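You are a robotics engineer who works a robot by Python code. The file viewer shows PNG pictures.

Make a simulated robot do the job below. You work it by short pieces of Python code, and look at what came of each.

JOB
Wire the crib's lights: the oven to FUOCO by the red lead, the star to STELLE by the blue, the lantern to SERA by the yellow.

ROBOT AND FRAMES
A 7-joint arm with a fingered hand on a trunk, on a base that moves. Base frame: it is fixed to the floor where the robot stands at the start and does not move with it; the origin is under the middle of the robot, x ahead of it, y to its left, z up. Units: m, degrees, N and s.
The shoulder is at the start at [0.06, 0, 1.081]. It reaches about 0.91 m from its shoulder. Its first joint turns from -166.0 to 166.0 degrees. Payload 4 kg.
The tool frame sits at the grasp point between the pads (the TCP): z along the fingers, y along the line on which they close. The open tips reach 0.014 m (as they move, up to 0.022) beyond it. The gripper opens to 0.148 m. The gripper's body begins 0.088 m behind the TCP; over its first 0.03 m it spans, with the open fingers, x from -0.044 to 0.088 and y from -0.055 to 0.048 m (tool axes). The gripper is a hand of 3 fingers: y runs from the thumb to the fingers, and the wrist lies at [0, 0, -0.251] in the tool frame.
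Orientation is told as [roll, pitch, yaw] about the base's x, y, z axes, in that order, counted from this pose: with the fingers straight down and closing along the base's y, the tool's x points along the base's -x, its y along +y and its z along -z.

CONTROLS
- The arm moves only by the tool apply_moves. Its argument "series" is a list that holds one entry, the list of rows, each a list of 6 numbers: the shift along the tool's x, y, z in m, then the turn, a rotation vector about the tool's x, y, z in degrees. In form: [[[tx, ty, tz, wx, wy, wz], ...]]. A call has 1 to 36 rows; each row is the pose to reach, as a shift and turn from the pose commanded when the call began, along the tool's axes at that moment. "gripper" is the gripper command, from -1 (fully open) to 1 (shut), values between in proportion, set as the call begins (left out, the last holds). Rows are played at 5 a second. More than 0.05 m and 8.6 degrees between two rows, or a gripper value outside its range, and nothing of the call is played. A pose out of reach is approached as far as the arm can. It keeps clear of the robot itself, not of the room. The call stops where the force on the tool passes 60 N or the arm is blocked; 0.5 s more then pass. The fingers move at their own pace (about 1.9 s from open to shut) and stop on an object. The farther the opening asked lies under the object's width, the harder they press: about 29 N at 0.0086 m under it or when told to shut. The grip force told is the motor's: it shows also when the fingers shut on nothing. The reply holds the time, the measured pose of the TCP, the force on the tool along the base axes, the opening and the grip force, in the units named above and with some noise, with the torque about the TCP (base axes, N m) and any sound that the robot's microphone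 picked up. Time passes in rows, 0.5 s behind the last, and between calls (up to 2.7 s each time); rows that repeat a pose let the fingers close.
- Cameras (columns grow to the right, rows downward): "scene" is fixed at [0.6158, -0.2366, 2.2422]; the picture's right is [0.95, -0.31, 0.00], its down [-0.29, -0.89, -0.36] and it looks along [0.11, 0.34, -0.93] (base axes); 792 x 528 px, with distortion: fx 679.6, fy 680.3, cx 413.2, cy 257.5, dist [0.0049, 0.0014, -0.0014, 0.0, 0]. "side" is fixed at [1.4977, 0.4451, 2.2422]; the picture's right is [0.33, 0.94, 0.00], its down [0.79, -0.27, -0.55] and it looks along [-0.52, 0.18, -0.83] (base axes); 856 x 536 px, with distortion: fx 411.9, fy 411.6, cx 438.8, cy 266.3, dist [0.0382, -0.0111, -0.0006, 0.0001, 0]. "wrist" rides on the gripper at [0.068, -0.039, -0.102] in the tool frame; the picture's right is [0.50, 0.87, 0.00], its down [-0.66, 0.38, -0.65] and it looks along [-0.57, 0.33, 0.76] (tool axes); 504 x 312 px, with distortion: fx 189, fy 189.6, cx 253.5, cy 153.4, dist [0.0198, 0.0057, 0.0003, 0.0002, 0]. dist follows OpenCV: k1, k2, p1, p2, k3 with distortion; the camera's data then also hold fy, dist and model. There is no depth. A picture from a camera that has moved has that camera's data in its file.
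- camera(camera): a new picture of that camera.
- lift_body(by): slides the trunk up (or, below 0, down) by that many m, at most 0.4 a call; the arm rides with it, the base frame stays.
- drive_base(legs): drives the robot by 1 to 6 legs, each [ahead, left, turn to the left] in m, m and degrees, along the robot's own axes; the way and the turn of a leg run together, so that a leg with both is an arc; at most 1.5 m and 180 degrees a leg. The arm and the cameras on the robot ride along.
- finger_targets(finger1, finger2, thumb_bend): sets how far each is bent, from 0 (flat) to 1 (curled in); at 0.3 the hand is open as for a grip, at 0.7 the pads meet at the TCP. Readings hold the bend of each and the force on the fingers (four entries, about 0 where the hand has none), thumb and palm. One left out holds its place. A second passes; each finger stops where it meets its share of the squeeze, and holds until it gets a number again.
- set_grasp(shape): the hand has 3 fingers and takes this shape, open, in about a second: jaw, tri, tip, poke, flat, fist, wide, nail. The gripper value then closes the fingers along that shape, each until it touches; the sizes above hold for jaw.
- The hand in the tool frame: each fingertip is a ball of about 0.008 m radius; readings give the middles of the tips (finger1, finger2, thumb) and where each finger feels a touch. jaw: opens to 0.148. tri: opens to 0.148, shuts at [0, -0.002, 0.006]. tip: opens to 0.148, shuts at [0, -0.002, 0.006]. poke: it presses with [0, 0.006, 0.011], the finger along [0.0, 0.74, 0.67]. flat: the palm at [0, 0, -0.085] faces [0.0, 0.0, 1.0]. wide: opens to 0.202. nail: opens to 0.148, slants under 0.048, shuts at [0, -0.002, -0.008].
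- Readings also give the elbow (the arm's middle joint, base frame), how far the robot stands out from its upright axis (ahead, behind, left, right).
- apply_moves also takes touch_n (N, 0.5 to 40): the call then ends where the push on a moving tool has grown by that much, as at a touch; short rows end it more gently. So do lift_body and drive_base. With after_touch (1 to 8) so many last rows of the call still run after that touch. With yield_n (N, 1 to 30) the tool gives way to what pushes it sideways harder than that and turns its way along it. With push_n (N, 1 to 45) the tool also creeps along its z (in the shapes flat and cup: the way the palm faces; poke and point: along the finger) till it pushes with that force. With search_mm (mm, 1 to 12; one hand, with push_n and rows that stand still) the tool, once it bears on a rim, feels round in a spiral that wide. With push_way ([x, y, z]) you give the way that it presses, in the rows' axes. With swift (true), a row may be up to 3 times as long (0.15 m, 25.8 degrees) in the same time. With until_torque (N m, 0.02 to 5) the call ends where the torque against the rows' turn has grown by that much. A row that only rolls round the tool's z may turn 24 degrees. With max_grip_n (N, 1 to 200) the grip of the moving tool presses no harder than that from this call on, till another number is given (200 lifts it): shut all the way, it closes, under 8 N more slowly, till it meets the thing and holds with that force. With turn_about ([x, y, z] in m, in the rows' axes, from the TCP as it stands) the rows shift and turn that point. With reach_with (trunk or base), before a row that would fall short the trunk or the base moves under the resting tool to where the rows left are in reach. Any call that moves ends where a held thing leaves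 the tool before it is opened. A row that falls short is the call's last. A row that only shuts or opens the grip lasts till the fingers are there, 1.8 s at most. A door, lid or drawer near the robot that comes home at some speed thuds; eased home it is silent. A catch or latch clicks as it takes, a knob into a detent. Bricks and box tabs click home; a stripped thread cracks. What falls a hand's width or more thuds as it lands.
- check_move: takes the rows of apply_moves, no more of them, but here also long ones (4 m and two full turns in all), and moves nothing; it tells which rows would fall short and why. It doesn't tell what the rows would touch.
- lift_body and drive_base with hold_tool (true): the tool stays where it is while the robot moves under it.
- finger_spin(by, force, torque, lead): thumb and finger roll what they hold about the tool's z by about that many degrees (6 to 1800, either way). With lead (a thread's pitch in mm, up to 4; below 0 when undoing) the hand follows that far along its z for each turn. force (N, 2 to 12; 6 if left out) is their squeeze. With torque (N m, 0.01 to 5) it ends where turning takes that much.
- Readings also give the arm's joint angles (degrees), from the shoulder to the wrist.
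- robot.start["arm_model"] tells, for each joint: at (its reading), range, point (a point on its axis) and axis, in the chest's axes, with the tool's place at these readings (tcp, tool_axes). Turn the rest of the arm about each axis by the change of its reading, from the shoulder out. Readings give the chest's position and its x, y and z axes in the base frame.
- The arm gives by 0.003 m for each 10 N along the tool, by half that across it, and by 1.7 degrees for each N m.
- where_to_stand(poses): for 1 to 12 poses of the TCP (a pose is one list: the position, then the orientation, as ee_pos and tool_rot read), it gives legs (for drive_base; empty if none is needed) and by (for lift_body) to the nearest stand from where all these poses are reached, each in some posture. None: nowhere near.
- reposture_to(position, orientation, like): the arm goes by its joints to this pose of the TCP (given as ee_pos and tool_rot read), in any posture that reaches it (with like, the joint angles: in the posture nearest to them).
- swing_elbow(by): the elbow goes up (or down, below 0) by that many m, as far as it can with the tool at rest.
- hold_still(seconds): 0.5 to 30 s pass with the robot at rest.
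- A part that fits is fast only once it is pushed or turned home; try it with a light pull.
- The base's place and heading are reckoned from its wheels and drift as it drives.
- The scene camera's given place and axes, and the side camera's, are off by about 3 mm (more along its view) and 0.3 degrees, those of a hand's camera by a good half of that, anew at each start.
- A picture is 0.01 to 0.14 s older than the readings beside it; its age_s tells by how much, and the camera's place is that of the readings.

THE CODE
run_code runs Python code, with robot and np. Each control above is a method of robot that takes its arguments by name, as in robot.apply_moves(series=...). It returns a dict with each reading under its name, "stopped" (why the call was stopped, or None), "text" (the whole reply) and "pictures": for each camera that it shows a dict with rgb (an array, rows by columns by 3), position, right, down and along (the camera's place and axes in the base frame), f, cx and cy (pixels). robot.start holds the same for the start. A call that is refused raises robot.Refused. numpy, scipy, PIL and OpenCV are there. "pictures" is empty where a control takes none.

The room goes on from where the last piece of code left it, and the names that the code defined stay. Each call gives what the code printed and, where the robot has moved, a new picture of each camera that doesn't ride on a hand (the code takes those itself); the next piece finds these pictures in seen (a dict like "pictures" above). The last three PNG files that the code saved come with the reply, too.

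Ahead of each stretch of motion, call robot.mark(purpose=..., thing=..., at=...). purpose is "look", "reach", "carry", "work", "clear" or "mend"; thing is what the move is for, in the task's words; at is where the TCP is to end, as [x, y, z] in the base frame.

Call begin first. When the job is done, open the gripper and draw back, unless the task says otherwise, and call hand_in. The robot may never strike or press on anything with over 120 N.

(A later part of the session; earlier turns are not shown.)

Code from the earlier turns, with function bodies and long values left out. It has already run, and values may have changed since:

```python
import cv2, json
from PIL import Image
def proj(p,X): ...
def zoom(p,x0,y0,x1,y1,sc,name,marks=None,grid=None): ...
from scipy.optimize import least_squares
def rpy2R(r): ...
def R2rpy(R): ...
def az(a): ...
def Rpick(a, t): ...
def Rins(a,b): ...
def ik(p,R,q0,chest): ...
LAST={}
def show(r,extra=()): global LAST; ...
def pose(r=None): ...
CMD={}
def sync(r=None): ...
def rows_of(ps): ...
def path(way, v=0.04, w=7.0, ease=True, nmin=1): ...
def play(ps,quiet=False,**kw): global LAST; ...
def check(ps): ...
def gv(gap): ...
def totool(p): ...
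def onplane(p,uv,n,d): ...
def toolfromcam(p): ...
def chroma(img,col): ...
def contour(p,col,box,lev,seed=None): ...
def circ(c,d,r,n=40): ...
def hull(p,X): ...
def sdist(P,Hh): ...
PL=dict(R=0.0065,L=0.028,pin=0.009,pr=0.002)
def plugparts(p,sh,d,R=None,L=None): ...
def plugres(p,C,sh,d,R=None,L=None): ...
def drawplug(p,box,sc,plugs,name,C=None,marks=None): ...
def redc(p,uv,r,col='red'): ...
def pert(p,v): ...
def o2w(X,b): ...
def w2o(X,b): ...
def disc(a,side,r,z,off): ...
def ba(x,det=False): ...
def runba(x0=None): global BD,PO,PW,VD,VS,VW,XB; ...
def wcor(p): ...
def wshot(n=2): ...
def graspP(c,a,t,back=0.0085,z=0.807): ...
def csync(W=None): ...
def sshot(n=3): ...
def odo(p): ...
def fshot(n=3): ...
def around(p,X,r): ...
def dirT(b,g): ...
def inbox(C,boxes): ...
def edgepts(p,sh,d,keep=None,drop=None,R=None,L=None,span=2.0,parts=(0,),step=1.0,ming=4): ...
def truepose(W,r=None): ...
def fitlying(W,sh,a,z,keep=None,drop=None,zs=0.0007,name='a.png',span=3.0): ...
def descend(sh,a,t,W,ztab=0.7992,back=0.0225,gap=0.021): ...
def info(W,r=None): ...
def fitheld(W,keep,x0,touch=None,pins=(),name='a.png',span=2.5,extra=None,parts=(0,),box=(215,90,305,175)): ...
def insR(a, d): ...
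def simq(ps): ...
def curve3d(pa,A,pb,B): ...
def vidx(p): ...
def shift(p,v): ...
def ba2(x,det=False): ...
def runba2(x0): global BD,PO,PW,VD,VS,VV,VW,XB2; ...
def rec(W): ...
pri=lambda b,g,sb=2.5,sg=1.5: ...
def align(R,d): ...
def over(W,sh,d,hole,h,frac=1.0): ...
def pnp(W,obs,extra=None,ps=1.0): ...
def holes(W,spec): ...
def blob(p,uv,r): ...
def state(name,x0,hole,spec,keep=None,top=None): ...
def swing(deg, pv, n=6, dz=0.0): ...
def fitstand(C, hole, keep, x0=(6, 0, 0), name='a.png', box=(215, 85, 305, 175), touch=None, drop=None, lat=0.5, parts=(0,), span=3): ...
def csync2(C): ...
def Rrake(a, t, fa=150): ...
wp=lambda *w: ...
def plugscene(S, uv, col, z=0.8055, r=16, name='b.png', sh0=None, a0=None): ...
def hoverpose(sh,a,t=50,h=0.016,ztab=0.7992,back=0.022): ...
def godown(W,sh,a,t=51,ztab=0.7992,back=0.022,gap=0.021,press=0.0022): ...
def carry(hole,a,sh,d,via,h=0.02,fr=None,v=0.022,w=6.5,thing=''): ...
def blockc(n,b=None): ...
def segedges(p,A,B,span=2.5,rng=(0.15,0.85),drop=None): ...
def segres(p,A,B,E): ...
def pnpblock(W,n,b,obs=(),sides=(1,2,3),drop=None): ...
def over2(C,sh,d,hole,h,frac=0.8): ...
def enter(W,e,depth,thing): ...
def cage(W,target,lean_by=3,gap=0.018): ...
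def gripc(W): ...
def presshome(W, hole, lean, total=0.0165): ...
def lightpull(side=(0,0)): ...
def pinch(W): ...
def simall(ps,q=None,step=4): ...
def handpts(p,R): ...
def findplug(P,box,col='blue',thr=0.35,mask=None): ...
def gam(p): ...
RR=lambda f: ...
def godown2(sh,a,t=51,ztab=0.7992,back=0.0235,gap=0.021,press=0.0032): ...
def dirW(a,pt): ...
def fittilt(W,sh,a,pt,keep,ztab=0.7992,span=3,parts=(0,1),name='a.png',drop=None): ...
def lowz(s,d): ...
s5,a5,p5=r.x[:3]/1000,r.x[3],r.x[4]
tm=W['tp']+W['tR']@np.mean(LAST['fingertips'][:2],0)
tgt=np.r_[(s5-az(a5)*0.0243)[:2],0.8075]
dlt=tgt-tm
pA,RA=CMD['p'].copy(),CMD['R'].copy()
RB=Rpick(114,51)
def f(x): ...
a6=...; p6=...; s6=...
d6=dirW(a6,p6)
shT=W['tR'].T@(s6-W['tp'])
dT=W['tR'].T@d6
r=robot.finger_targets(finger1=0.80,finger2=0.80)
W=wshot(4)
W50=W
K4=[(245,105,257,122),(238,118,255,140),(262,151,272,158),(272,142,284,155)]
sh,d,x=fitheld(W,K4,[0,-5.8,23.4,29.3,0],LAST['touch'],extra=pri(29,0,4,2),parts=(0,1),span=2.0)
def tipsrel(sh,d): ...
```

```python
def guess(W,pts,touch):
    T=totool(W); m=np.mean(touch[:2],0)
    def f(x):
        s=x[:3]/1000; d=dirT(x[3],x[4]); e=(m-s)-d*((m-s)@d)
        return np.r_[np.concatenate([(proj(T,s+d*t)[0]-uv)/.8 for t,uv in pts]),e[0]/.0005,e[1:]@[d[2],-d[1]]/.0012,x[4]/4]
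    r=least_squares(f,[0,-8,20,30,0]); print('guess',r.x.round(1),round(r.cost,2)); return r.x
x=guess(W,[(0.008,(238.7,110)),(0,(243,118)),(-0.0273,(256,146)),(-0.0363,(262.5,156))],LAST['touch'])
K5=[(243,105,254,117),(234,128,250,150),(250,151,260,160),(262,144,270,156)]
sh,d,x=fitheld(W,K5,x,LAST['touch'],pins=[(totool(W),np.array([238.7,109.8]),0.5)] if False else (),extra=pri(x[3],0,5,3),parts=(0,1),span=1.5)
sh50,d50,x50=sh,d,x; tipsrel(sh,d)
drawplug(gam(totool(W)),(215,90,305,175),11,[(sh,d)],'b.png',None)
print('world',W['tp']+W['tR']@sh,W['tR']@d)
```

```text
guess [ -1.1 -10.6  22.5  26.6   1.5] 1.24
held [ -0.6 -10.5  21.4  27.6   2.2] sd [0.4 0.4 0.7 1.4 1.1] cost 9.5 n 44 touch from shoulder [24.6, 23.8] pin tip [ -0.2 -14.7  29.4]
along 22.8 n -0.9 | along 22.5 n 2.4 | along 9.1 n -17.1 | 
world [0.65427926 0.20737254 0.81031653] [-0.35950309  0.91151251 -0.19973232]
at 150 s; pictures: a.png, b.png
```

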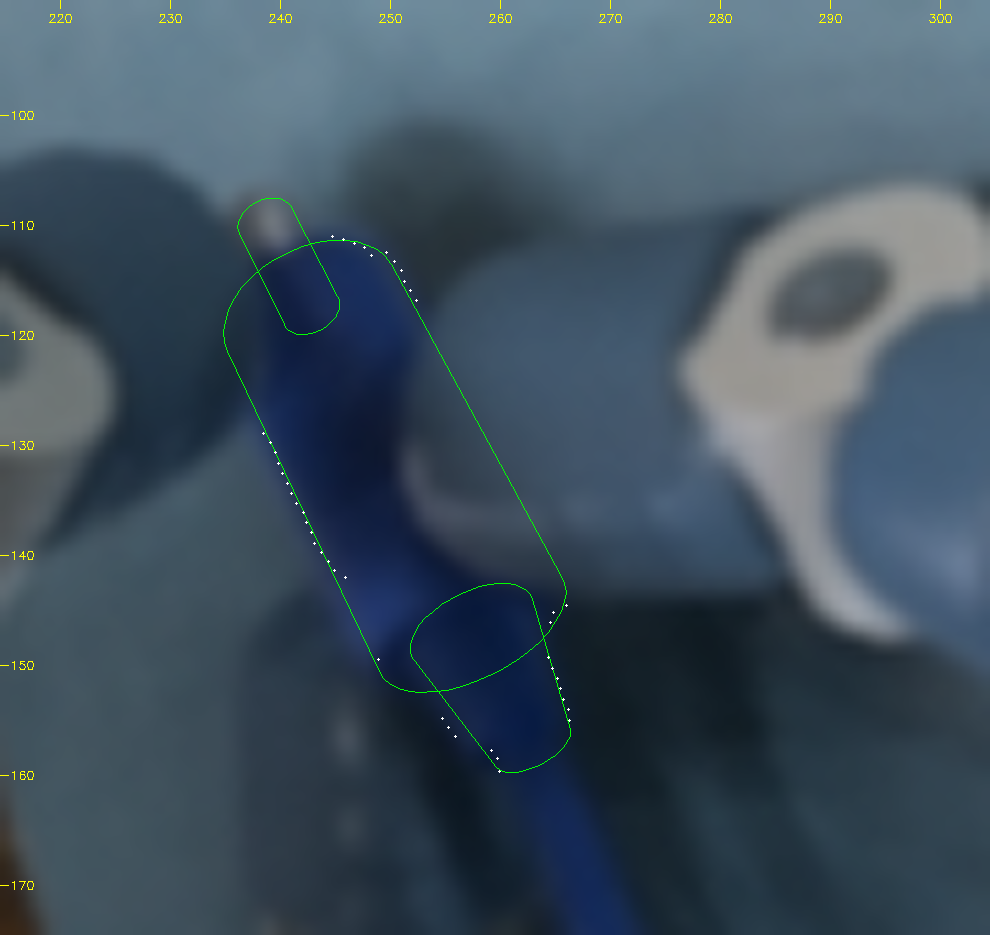

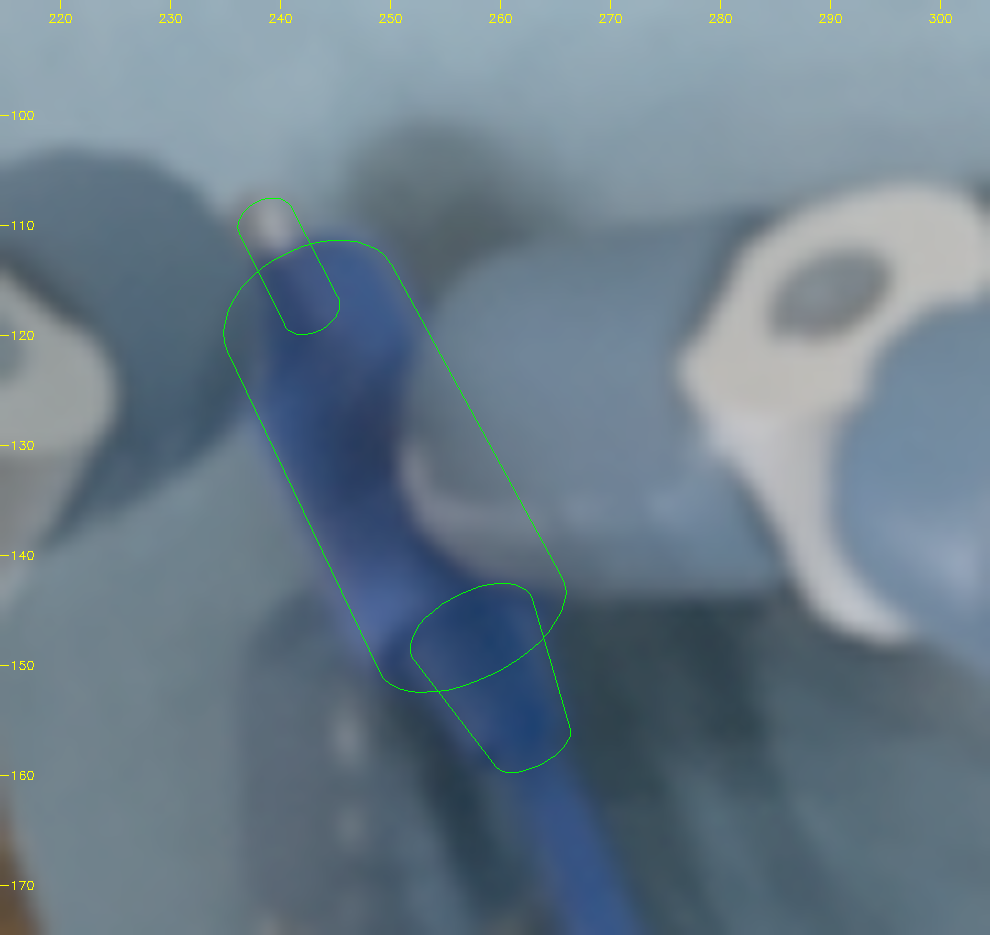

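```python
csync(W50)
ps=carry('STELLE',160,sh50,d50,[CMD['p']+[0,0,0.015],(0.676,0.183,0.875),(0.74,0.16,0.908),(0.792,0.135,0.90)],h=0.008,fr=[0,0.15,0.58,0.95],v=0.02,w=7,thing='blue plug to STELLE')
print(len(ps)); 
r=play(ps)
W=wshot(3); W51=W; info(W)
sh,d,x=fitheld(W,K5,x50,LAST['touch'],extra=pri(28,1,4,2),parts=(0,1),span=2.0); tipsrel(sh,d)
zoom(W,170,10,340,180,6,'b.png',marks=[proj(W,PO[n])[0] for n in ['STELLE','GIORNO','lantern','SERA']],grid=10)
print((W['tp']+W['tR']@(sh+d*.009)-PO['STELLE']).round(4),(W['tR']@d).round(3))
```

```text
17
stopped: None | clock: 153.6 | ee_pos: [0.8056, 0.1313, 0.8876] | tool_rot: [27.6, -2.2, -109.9] | wrist_force: [-0.1, -1.2, 0.2] | moment: [0.04, 0.03, 0.02] | finger_gap: 0.0104 | finger_force: 12.0 | bend: [0.72, 0.69, 0.63] | finger forces: [12.2, 12.1, 0.0, 0.0, 0.1, 0.0] | fingertips: [[0.0092, -0.0006, 0.0004], [-0.0131, 0.0031, 0.0028], [0.0002, -0.0215, 0.0054]] | joint angles: [-39.3, 33.2, -37.4, 119.4, 22.8, 10.3, 8.7]
  + touch [[0.0037, -0.0004, 0.0001], [-0.0091, 0.0011, 0.002], None]
  + joints allow a turn about the tool's z of [210.0, -260.0]
cam tool [0.8044 0.1304 0.8861] [  27.49   -2.08 -109.92] tips [[0.8072, 0.1391, 0.8851], [0.8037, 0.1167, 0.8855], [0.7887, 0.1357, 0.8714]]
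touch world [[0.8054, 0.134, 0.8857], [0.8031, 0.1212, 0.8852], None]
held [ -0.4 -11.2  21.   28.7   4.8] sd [0.5 0.4 0.7 1.7 1.4] cost 8.5 n 52 touch from shoulder [23.1, 23.2] pin tip [  0.3 -15.5  28.9]
along 22.3 n -0.6 | along 23.8 n 3.8 | along 8.7 n -16.5 | 
[-0.002   0.0018  0.0081] [-0.003  0.051 -0.999]
at 154 s; pictures: scene, side, a.png, b.png
```

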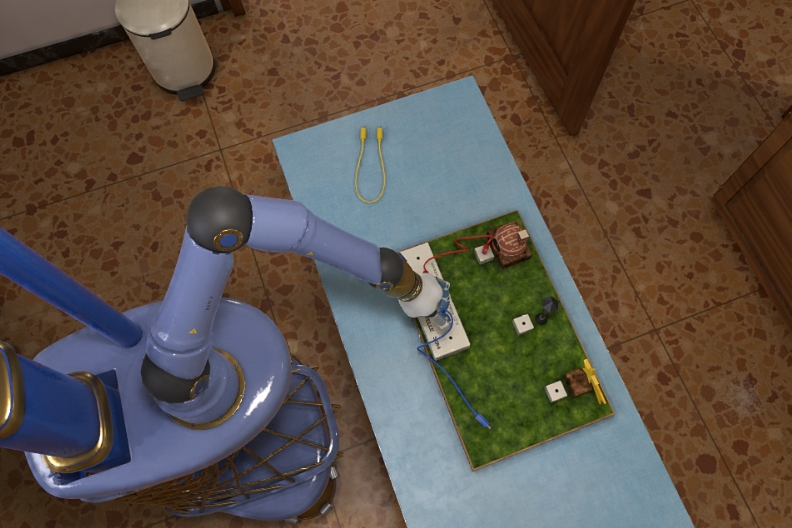

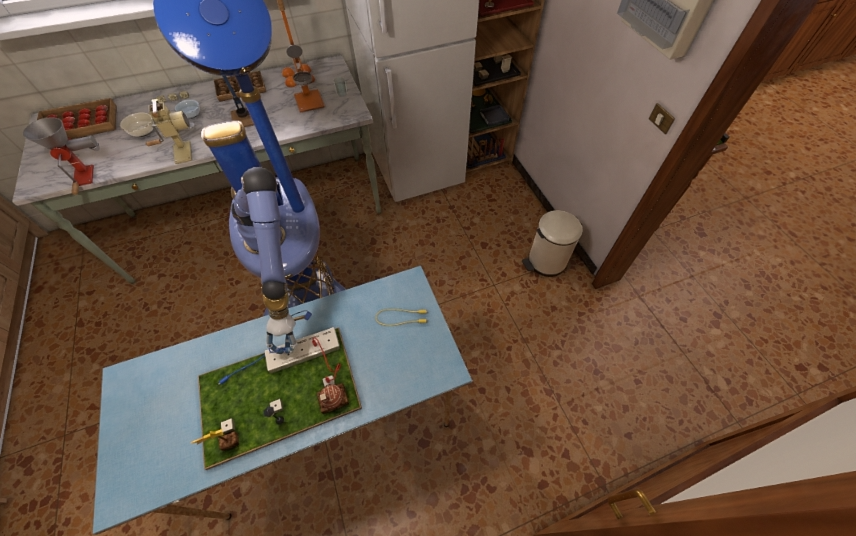

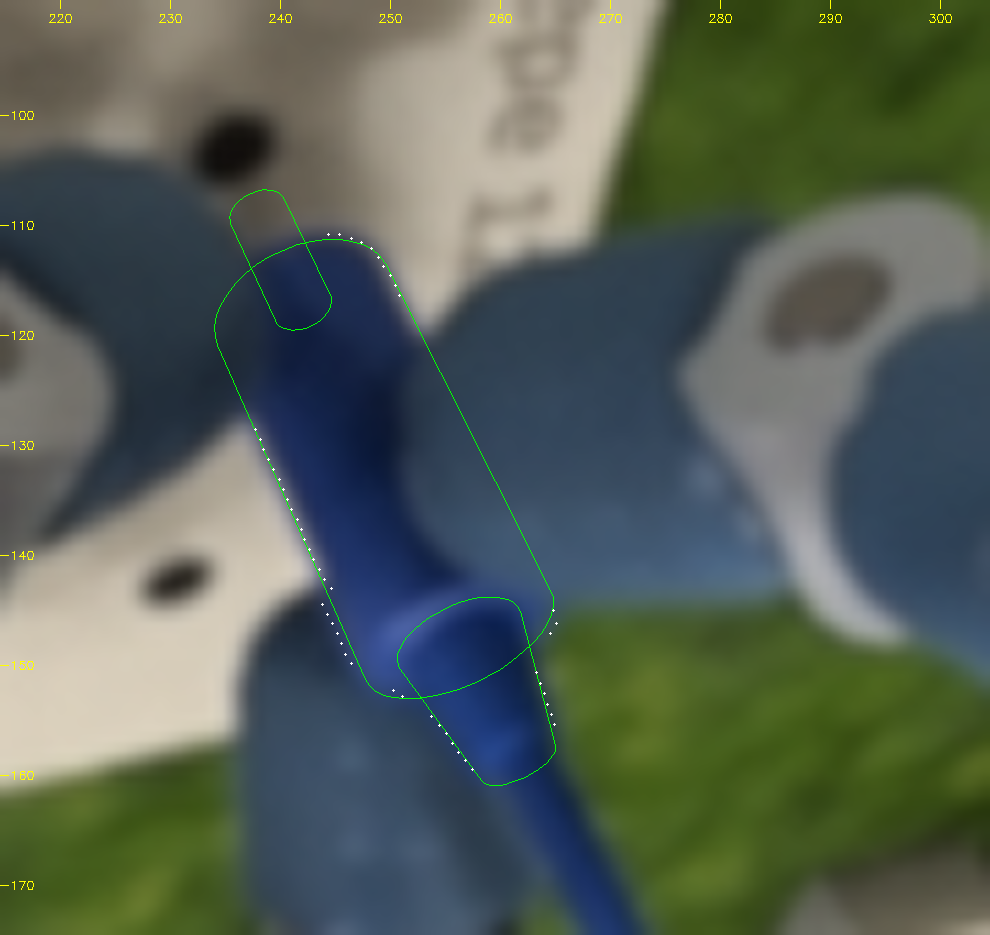

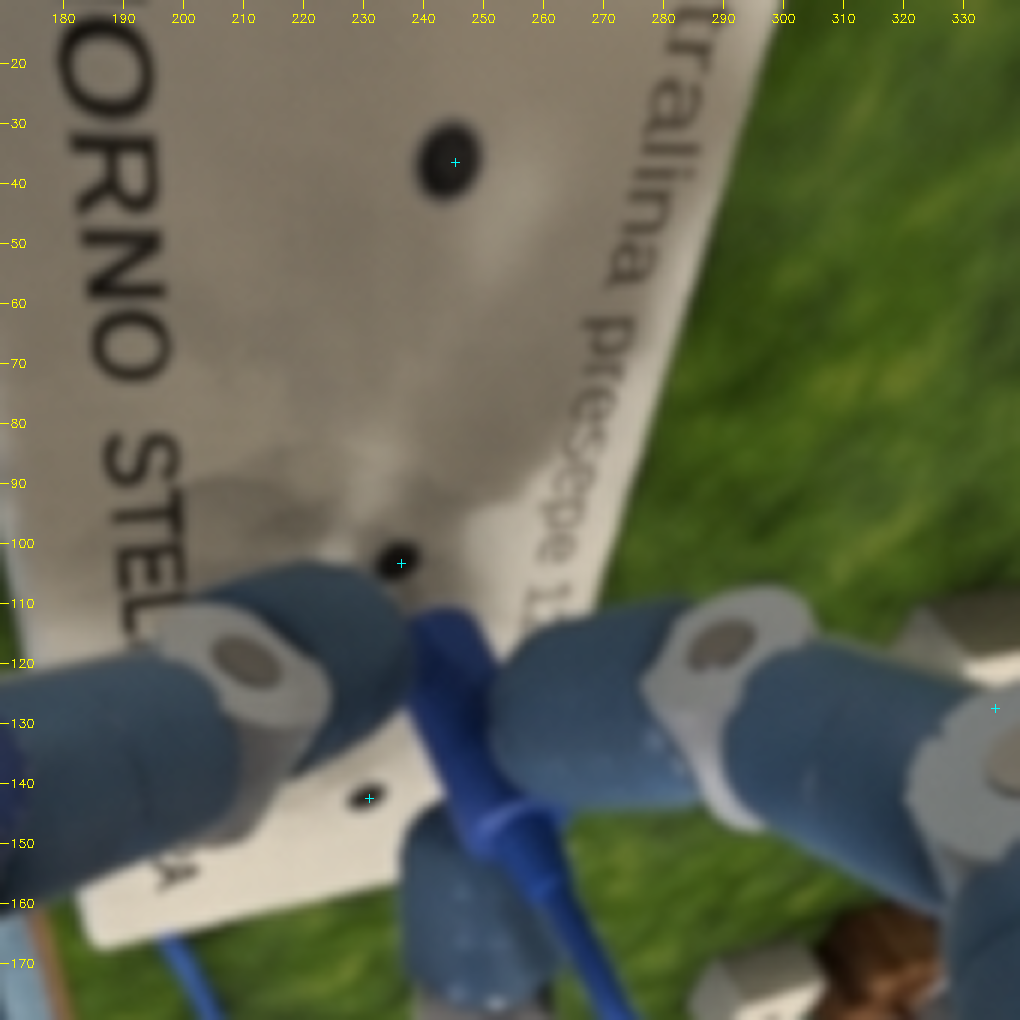

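```python
ob=holes(W,[('GIORNO',9,0.25,(-1,0)),('STELLE',5,0.3,(-1,0)),('SERA',5,0.25,(0,0))]); print(ob)
C=pnp(W,ob); C51=C
sh51,d51,x51=sh,d,x
K6=[(243,105,254,117),(234,128,246,143),(250,151,260,160),(262,144,270,156)]
sh,d,x=fitheld(W,K6,x,LAST['touch'],extra=pri(28,2,3,2),parts=(0,1),span=1.2)
for s_,d_ in ((sh,d),(sh51,d51),(sh50,d50)): print((C['tp']+C['tR']@(s_+d_*.009)-PO['STELLE']).round(4),(C['tR']@d_).round(3))
tip=C['tp']+C['tR']@(sh+d*.009); v=tip-C['position']; print('view',v/np.linalg.norm(v))
im=zoom(gam(W),222,92,256,122,28,None,grid=2)
for h in plugparts(totool(W),sh,d): cv2.polylines(im,[(((h-[222,92])+.5)*28).astype(np.int32)],True,(0,255,0),1)
Image.fromarray(im).save('b.png')
```

```text
[('GIORNO', array([244.15334728,  36.47398884]), 0.25), ('STELLE', array([235.65337171, 103.27384868]), 0.3), ('SERA', array([230.61111111, 142.28634752]), 0.25)]
pnp [ 0.54  0.18  0.48  0.   -0.01 -0.03] sd [0.31 0.27 0.45] cost 0.6
held [ -0.5 -11.2  21.2  29.1   5. ] sd [0.4 0.4 0.6 1.5 1.2] cost 4.6 n 44 touch from shoulder [23.2, 23.4] pin tip [  0.3 -15.6  29. ]
[-0.0015  0.0019  0.0085] [-0.008  0.057 -0.998]
[-0.0015  0.0019  0.0086] [-0.003  0.051 -0.999]
[-0.0008  0.0011  0.0086] [ 0.     0.003 -1.   ]
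view [ 0.35721915 -0.62822955 -0.69117445]
at 154 s; pictures: a.png, b.png
```

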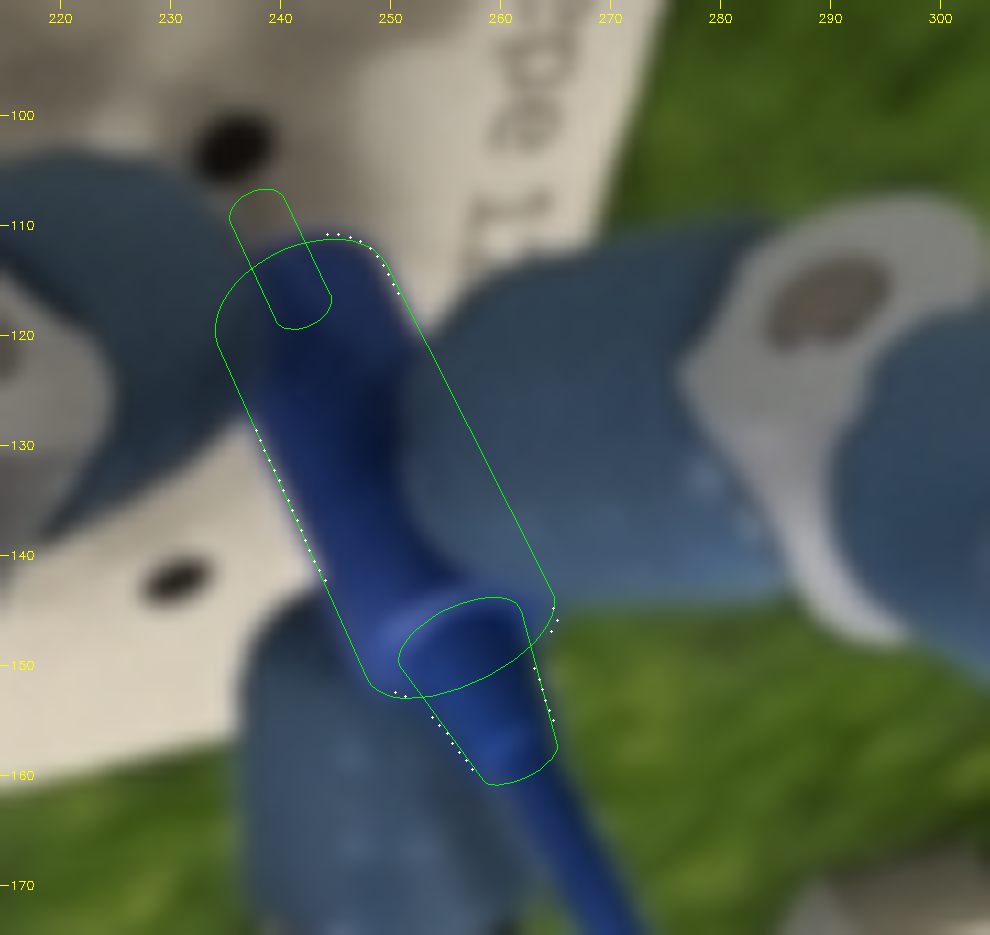

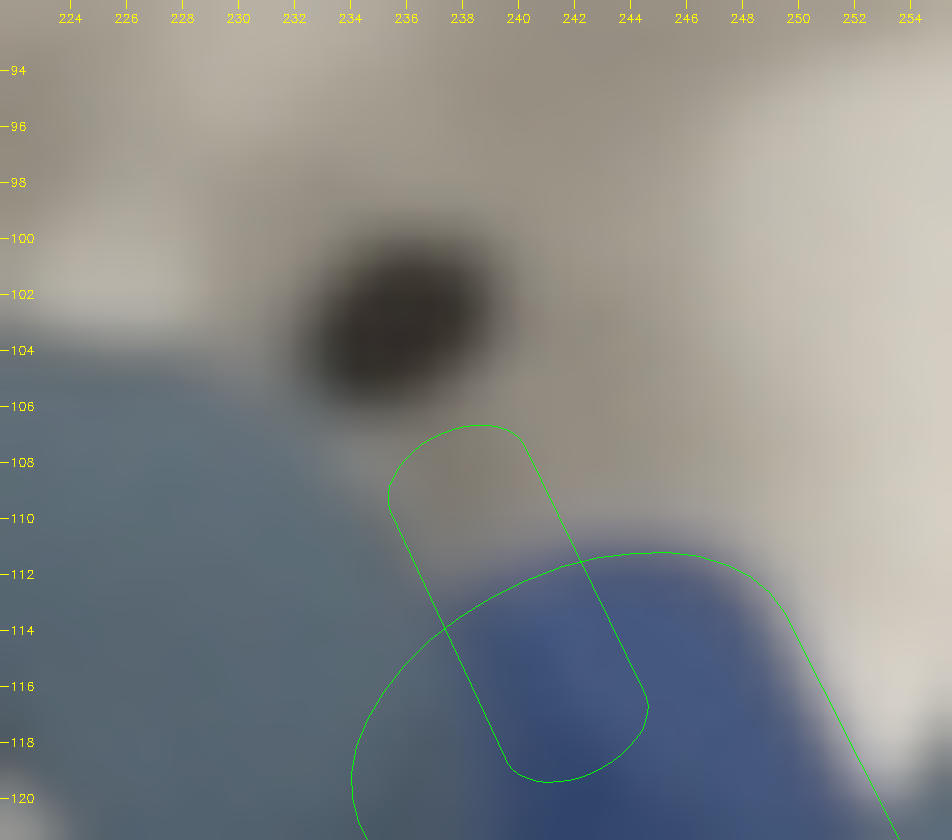

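```python
e=np.array([-0.0012,0.0015,0.0085])
r=enter(W,e,0.007,'blue plug into STELLE')
W=wshot(2); W52=W
ob=holes(W,[('GIORNO',9,0.25,(0,0)),('SERA',5,0.25,(0,0))]); print(ob)
C=pnp(W,ob); C52=C
sh,d,x=fitheld(W,[(243,105,258,121),(234,128,250,143),(250,151,264,162),(262,144,275,158)],x,LAST['touch'],extra=pri(29,4,5,3),parts=(0,1),span=3.0); tipsrel(sh,d)
print(C['tp'],(C['tp']+C['tR']@(sh+d*.009)-PO['STELLE']).round(4),(C['tR']@d).round(3)); info(C)
zoom(gam(W),190,20,340,170,6,'b.png',marks=[proj(C,PO[n])[0] for n in ['STELLE','GIORNO','SERA']],grid=10)
```

```text
stopped: None | clock: 156.8 | ee_pos: [0.8075, 0.1286, 0.8743] | tool_rot: [27.8, -2.2, -109.9] | wrist_force: [0.0, -2.0, 6.8] | moment: [-0.05, 0.0, 0.01] | finger_gap: 0.0107 | finger_force: 13.7 | bend: [0.72, 0.68, 0.63] | finger forces: [14.0, 13.7, 0.0, 0.0, 0.0, 0.0] | fingertips: [[0.0078, 0.0013, -0.0013], [-0.0136, 0.0032, 0.0037], [0.0002, -0.0215, 0.0054]] | joint angles: [-36.8, 34.6, -34.7, 119.4, 23.4, 8.2, 8.0]
  + mean force [0.45, -0.66, 7.14]
  + touch [[0.0034, 0.0006, 0.0003], [-0.0089, 0.0014, 0.0019], None]
  + joints allow a turn about the tool's z of [210.0, -270.0]
[('GIORNO', array([251.13406179,  42.92083553]), 0.25), ('SERA', array([235.5467597 , 151.88137632]), 0.25)]
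pnp [ 0.15 -1.84  0.45  0.13  0.   -0.33] sd [0.3  0.25 0.44] cost 23.9
held [-1.2 -9.5 21.1 25.8  4.2] sd [0.4 0.4 0.6 1.3 1.1] cost 9.4 n 53 touch from shoulder [22.7, 22.5] pin tip [ -0.5 -13.4  29.2]
along 24.1 n -0.1 | along 22.0 n 3.8 | along 8.8 n -17.6 | 
[0.80618854 0.1277698  0.87293726] [ 0.0015 -0.0023 -0.0042] [ 0.044  0.025 -0.999]
cam tool [0.8062 0.1278 0.8729] [  27.68   -2.   -110.15] tips [[0.8094, 0.135, 0.8744], [0.8058, 0.1134, 0.8716], [0.7906, 0.1332, 0.8582]]
touch world [[0.808, 0.1307, 0.8728], [0.8051, 0.1187, 0.8722], None]
at 157 s; pictures: scene, side, a.png, b.png
```

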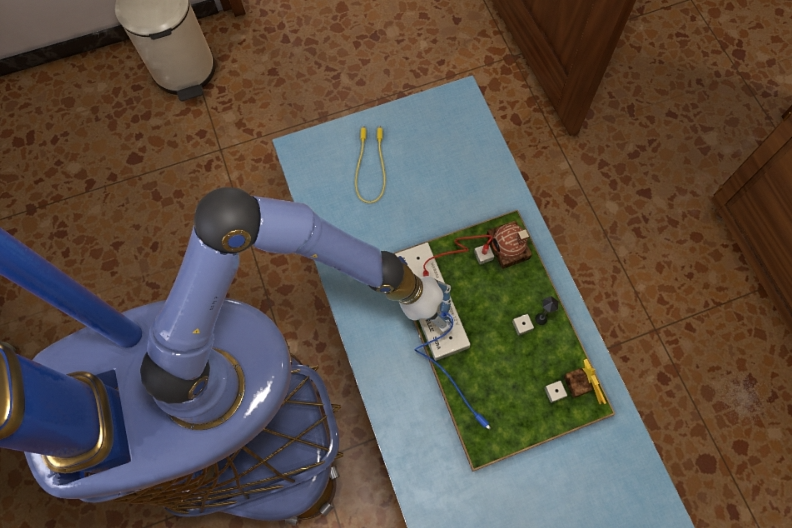

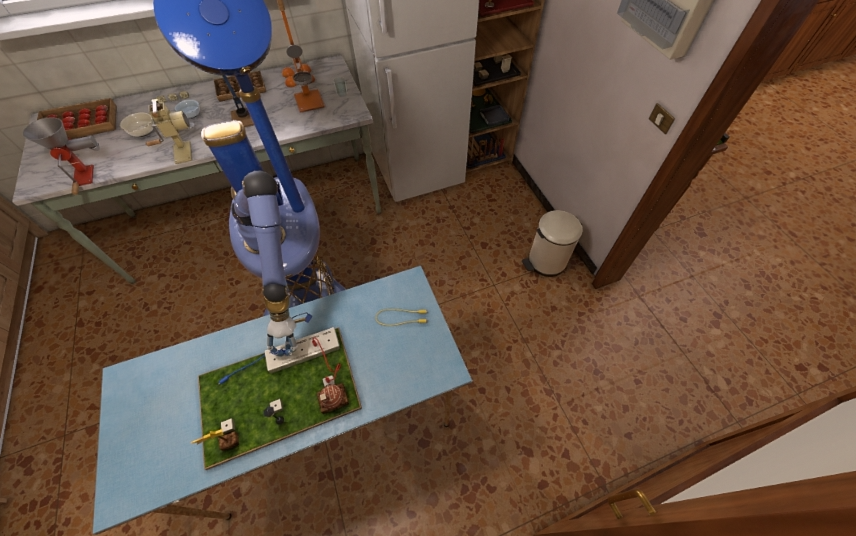

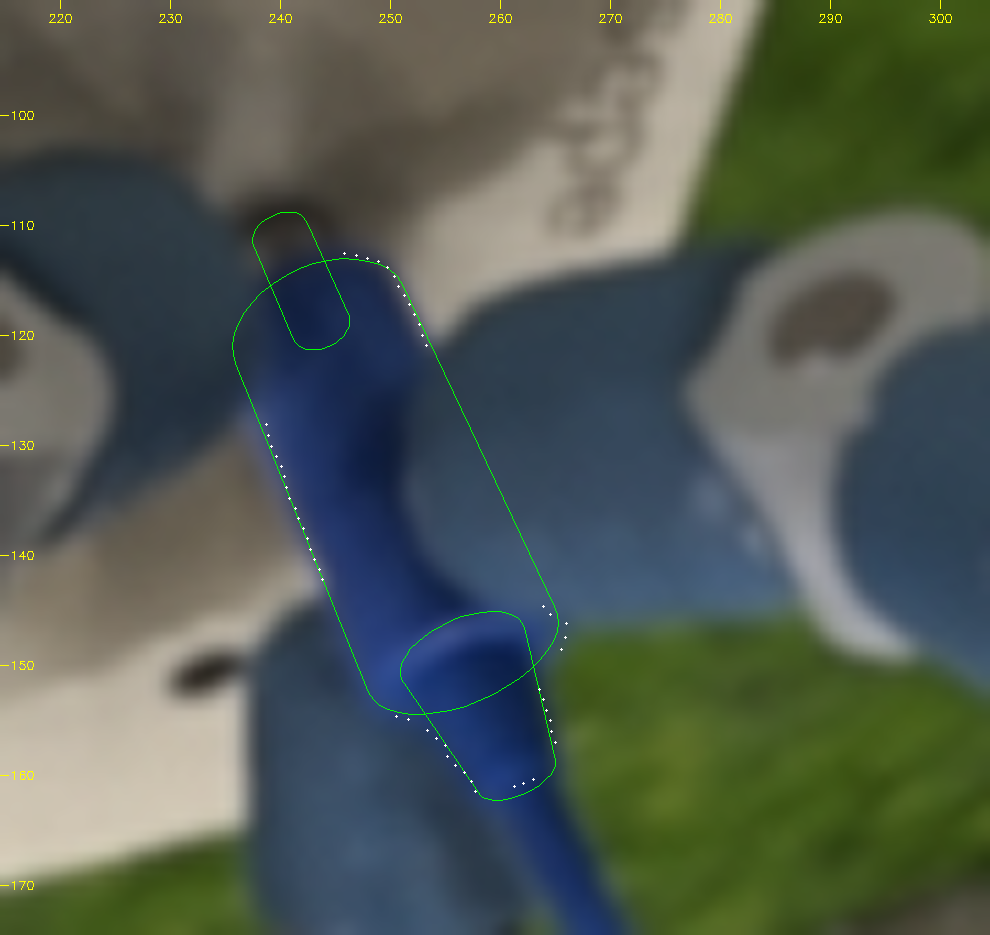

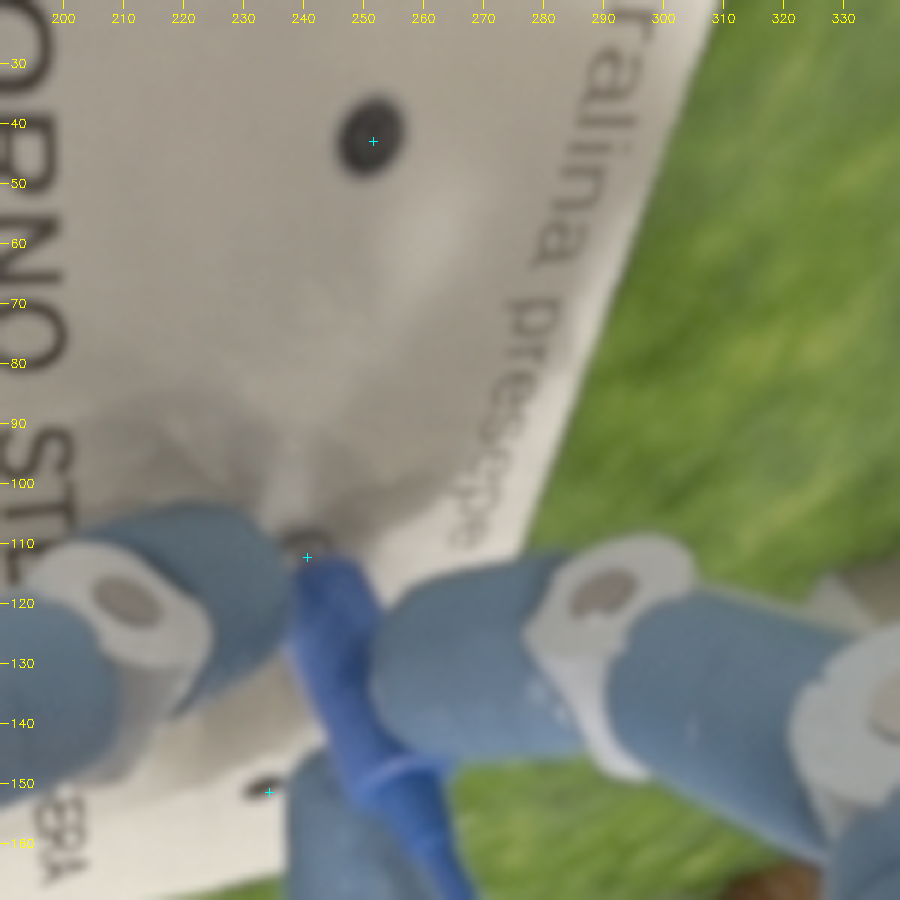

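```python
pv=(np.mean(LAST['touch'][:2],0)+np.mean(LAST['fingertips'][:2],0))/2; print(pv)
robot.mark(purpose='work',thing='blue plug: press home in STELLE',at=[float(v) for v in W['tp']-[0,0,0.006]])
csync(W)
lat=np.array([-0.0004,0.0017,0])
sw_=swing(18,pv,5,0.0); sw_=[(p+lat*min(1,(i+1)/3),R) for i,(p,R) in enumerate(sw_)]
pe,Re=sw_[-1]
ps=sw_+[(pe-[0,0,z],Re) for z in (0.002,0.0045,0.007,0.0095,0.011,0.011,0.011)]
r=play(ps,touch_n=14)
W=wshot(2); W53=W; info(W)
zoom(gam(W),190,20,340,170,6,'b.png',marks=[proj(W,PO[n])[0] for n in ['STELLE','GIORNO','SERA']],grid=10)
```

```text
[-0.002825  0.001625  0.00115 ]
stopped: stopped in row 12: the held thing left the tool; the commanded pose is now the measured one | clock: 159.8 | ee_pos: [0.8108, 0.1315, 0.8674] | tool_rot: [9.9, -1.9, -109.8] | wrist_force: [3.6, 3.1, 1.8] | moment: [-0.01, 0.0, -0.01] | finger_gap: 0.009 | finger_force: 0.5 | bend: [0.75, 0.72, 0.63] | finger forces: [0.0, 0.0, 0.0, 0.0, 0.4, 0.0] | fingertips: [[0.0023, -0.0015, -0.004], [-0.003, 0.0067, 0.001], [-0.0001, -0.022, 0.007]] | joint angles: [-26.7, 39.4, -30.1, 103.4, 23.2, 34.8, 5.4]
  + mean force [6.36, 3.74, 7.77]
  + touch [None, None, [0.005, -0.0247, 0.0157]]
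  + joints allow a turn about the tool's z of [200.0, -240.0]
  + stopped in row 12 the held thing left the tool; the commanded pose is now the measured one
cam tool [0.8101 0.1338 0.8657] [   9.88   -1.76 -109.7 ] tips [[0.8089, 0.1368, 0.8693], [0.8155, 0.1286, 0.866], [0.7907, 0.1403, 0.855]]
touch world [None, None, [0.7912, 0.1452, 0.8458]]
at 160 s; pictures: scene, side, b.png
```

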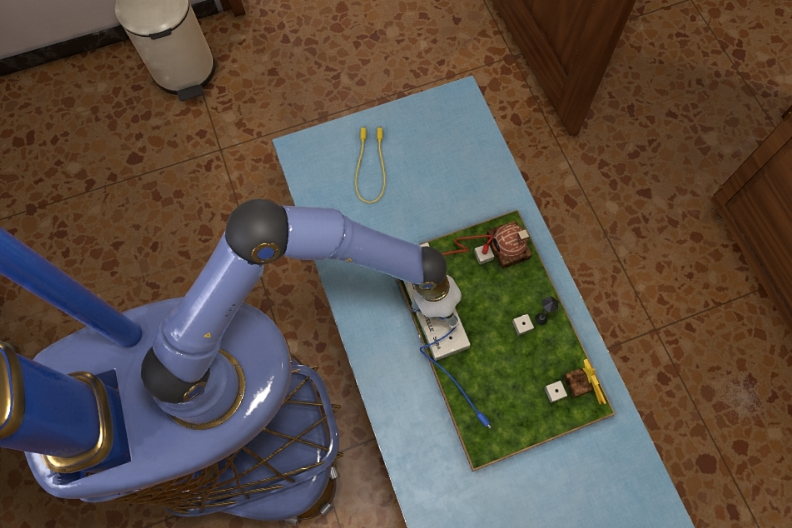

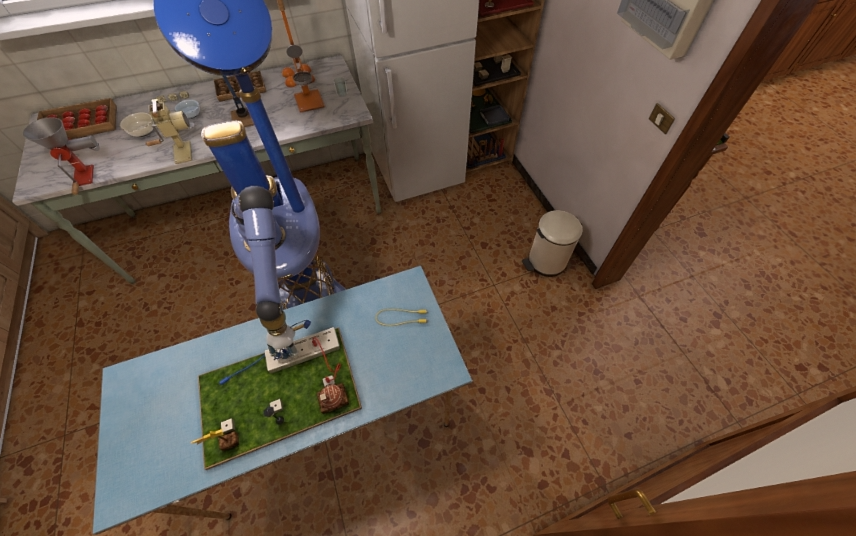

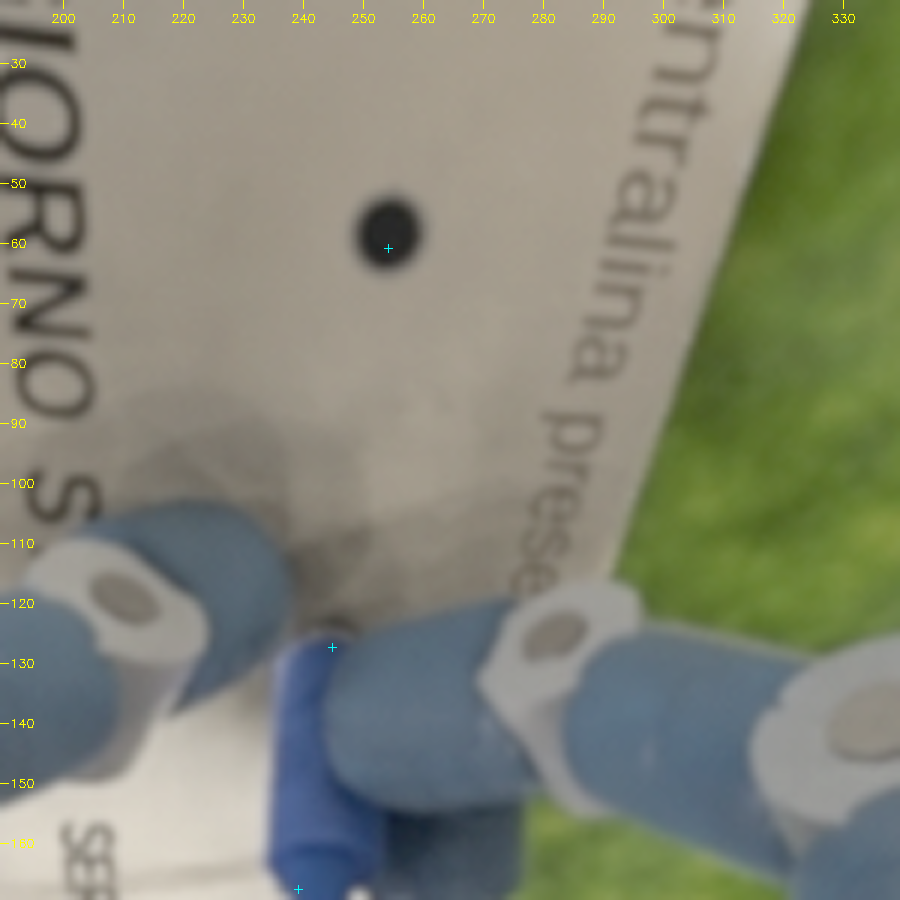

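```python
W=wshot(4); W53=W; info(W)
ob=holes(W,[('GIORNO',9,0.25,(0,-2))]); C=pnp(W,ob); C53=C; info(C)
zoom(gam(W),170,80,330,240,6,'b.png',marks=[proj(C,PO[n])[0] for n in ['STELLE','GIORNO','SERA']]+[proj(C,PO['STELLE']+[0,0,z])[0] for z in (0.006,0.033)],grid=10)
zoom(W,0,0,504,312,2,'c.png')
S,D=fshot(3); zoom(D,250,315,320,375,14,'a.png',grid=10,marks=[proj(D,PO['STELLE']+[0,0,z])[0] for z in (0,0.033)])
```

```text
cam tool [0.8101 0.1339 0.8657] [   9.88   -1.77 -109.69] tips [[0.8089, 0.1369, 0.8693], [0.8155, 0.1288, 0.866], [0.7907, 0.1403, 0.855]]
touch world [None, None, [0.7912, 0.1453, 0.8458]]
pnp [ 0.12 -1.07  0.41 -0.02 -0.   -0.  ] sd [0.31 0.4  0.93] cost 0.7
cam tool [0.8102 0.1327 0.8661] [   9.89   -1.79 -109.7 ] tips [[0.809, 0.1357, 0.8698], [0.8156, 0.1276, 0.8664], [0.7908, 0.1392, 0.8555]]
touch world [None, None, [0.7913, 0.1442, 0.8463]]
at 166 s; pictures: b.png, c.png, a.png
```

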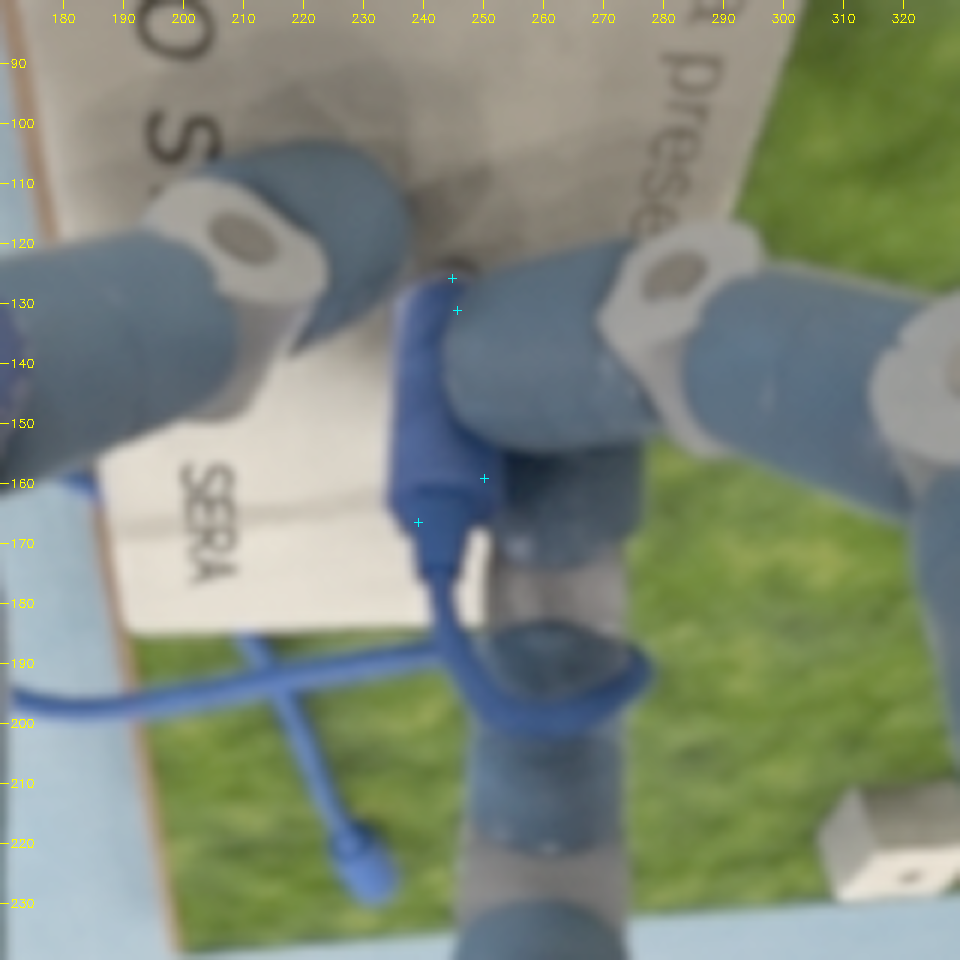

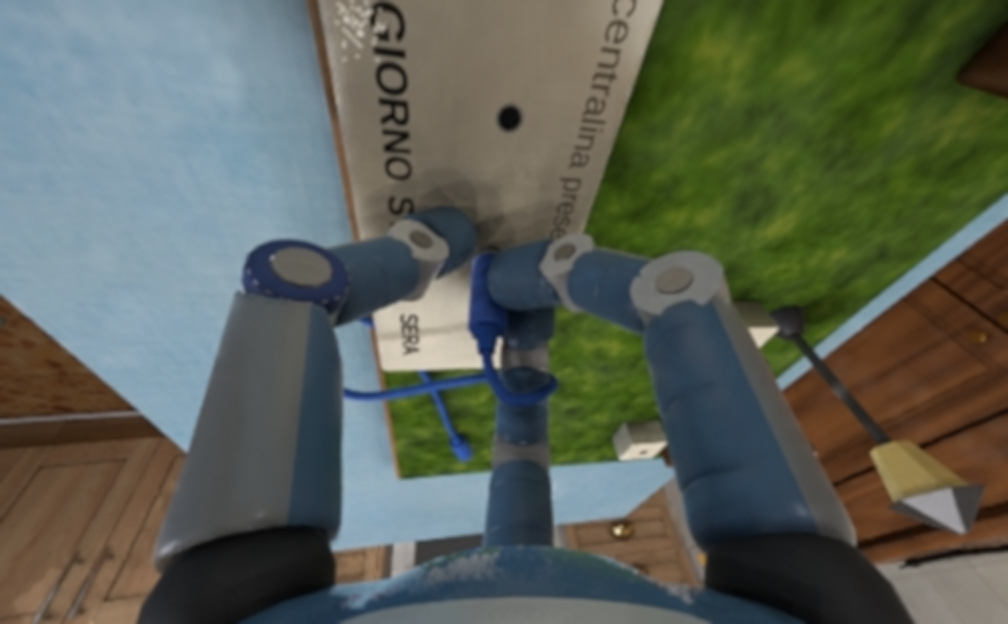

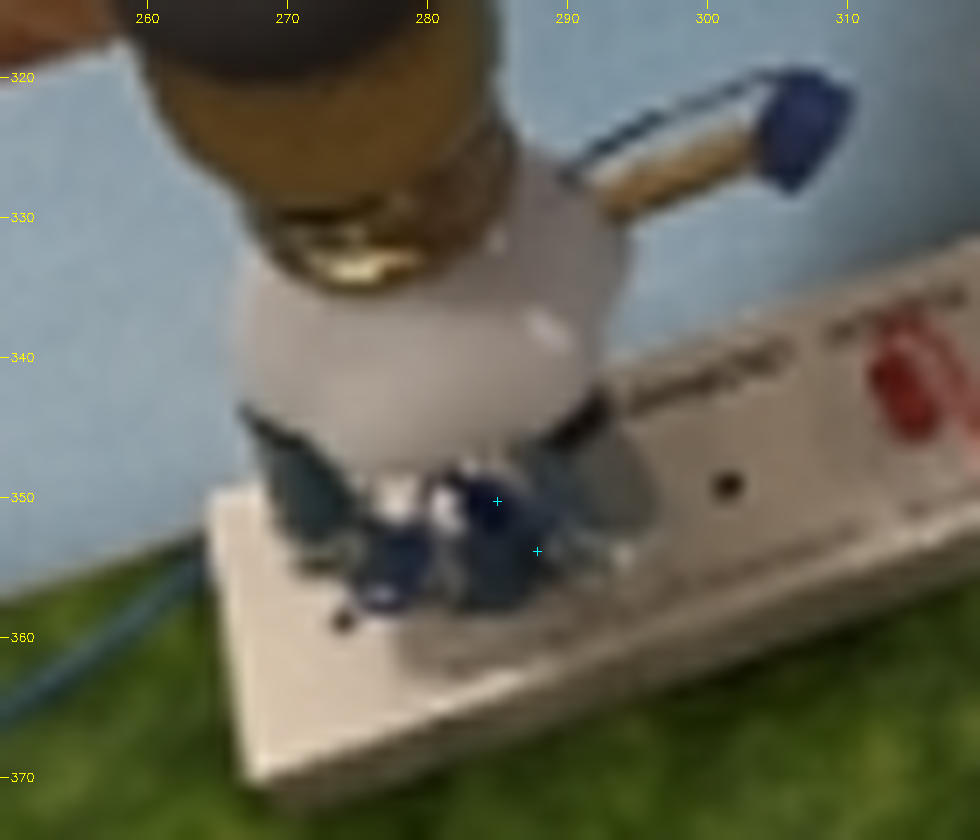

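```python
K7=[(230,120,243,172),(246,160,256,172),(236,168,250,176)]
sh,d,xs=fitstand(C53,'STELLE',K7,x0=(6,-9,-6),parts=(0,1),box=(205,105,295,190),drop=[(243,120,262,160)])
for h in (0.018,0.022,0.026):
    P=sh-d*(h-(sh[2]-PO['STELLE'][2])); print(h,(P-PO['STELLE']).round(4),'tool',(C53['tR'].T@(P-C53['tp'])*1000).round(1))
print('d tool',C53['tR'].T@d)
```

```text
standing: gap mm, lean x,y deg, side [ 8.1 -8.1 -1.6  0.6  0. ] sd [0.9 0.5 2.  0.2 0.5] cost 4.5 66
0.018 [-0.002  -0.0005  0.0179] tool [-7.  -4.8  2.5]
0.022 [-0.0025 -0.0006  0.0219] tool [-7.4 -4.6 -1.5]
0.026 [-0.0031 -0.0007  0.0258] tool [-7.8 -4.4 -5.4]
d tool [ 0.10441345 -0.04841131  0.99335472]
at 166 s; pictures: a.png
```

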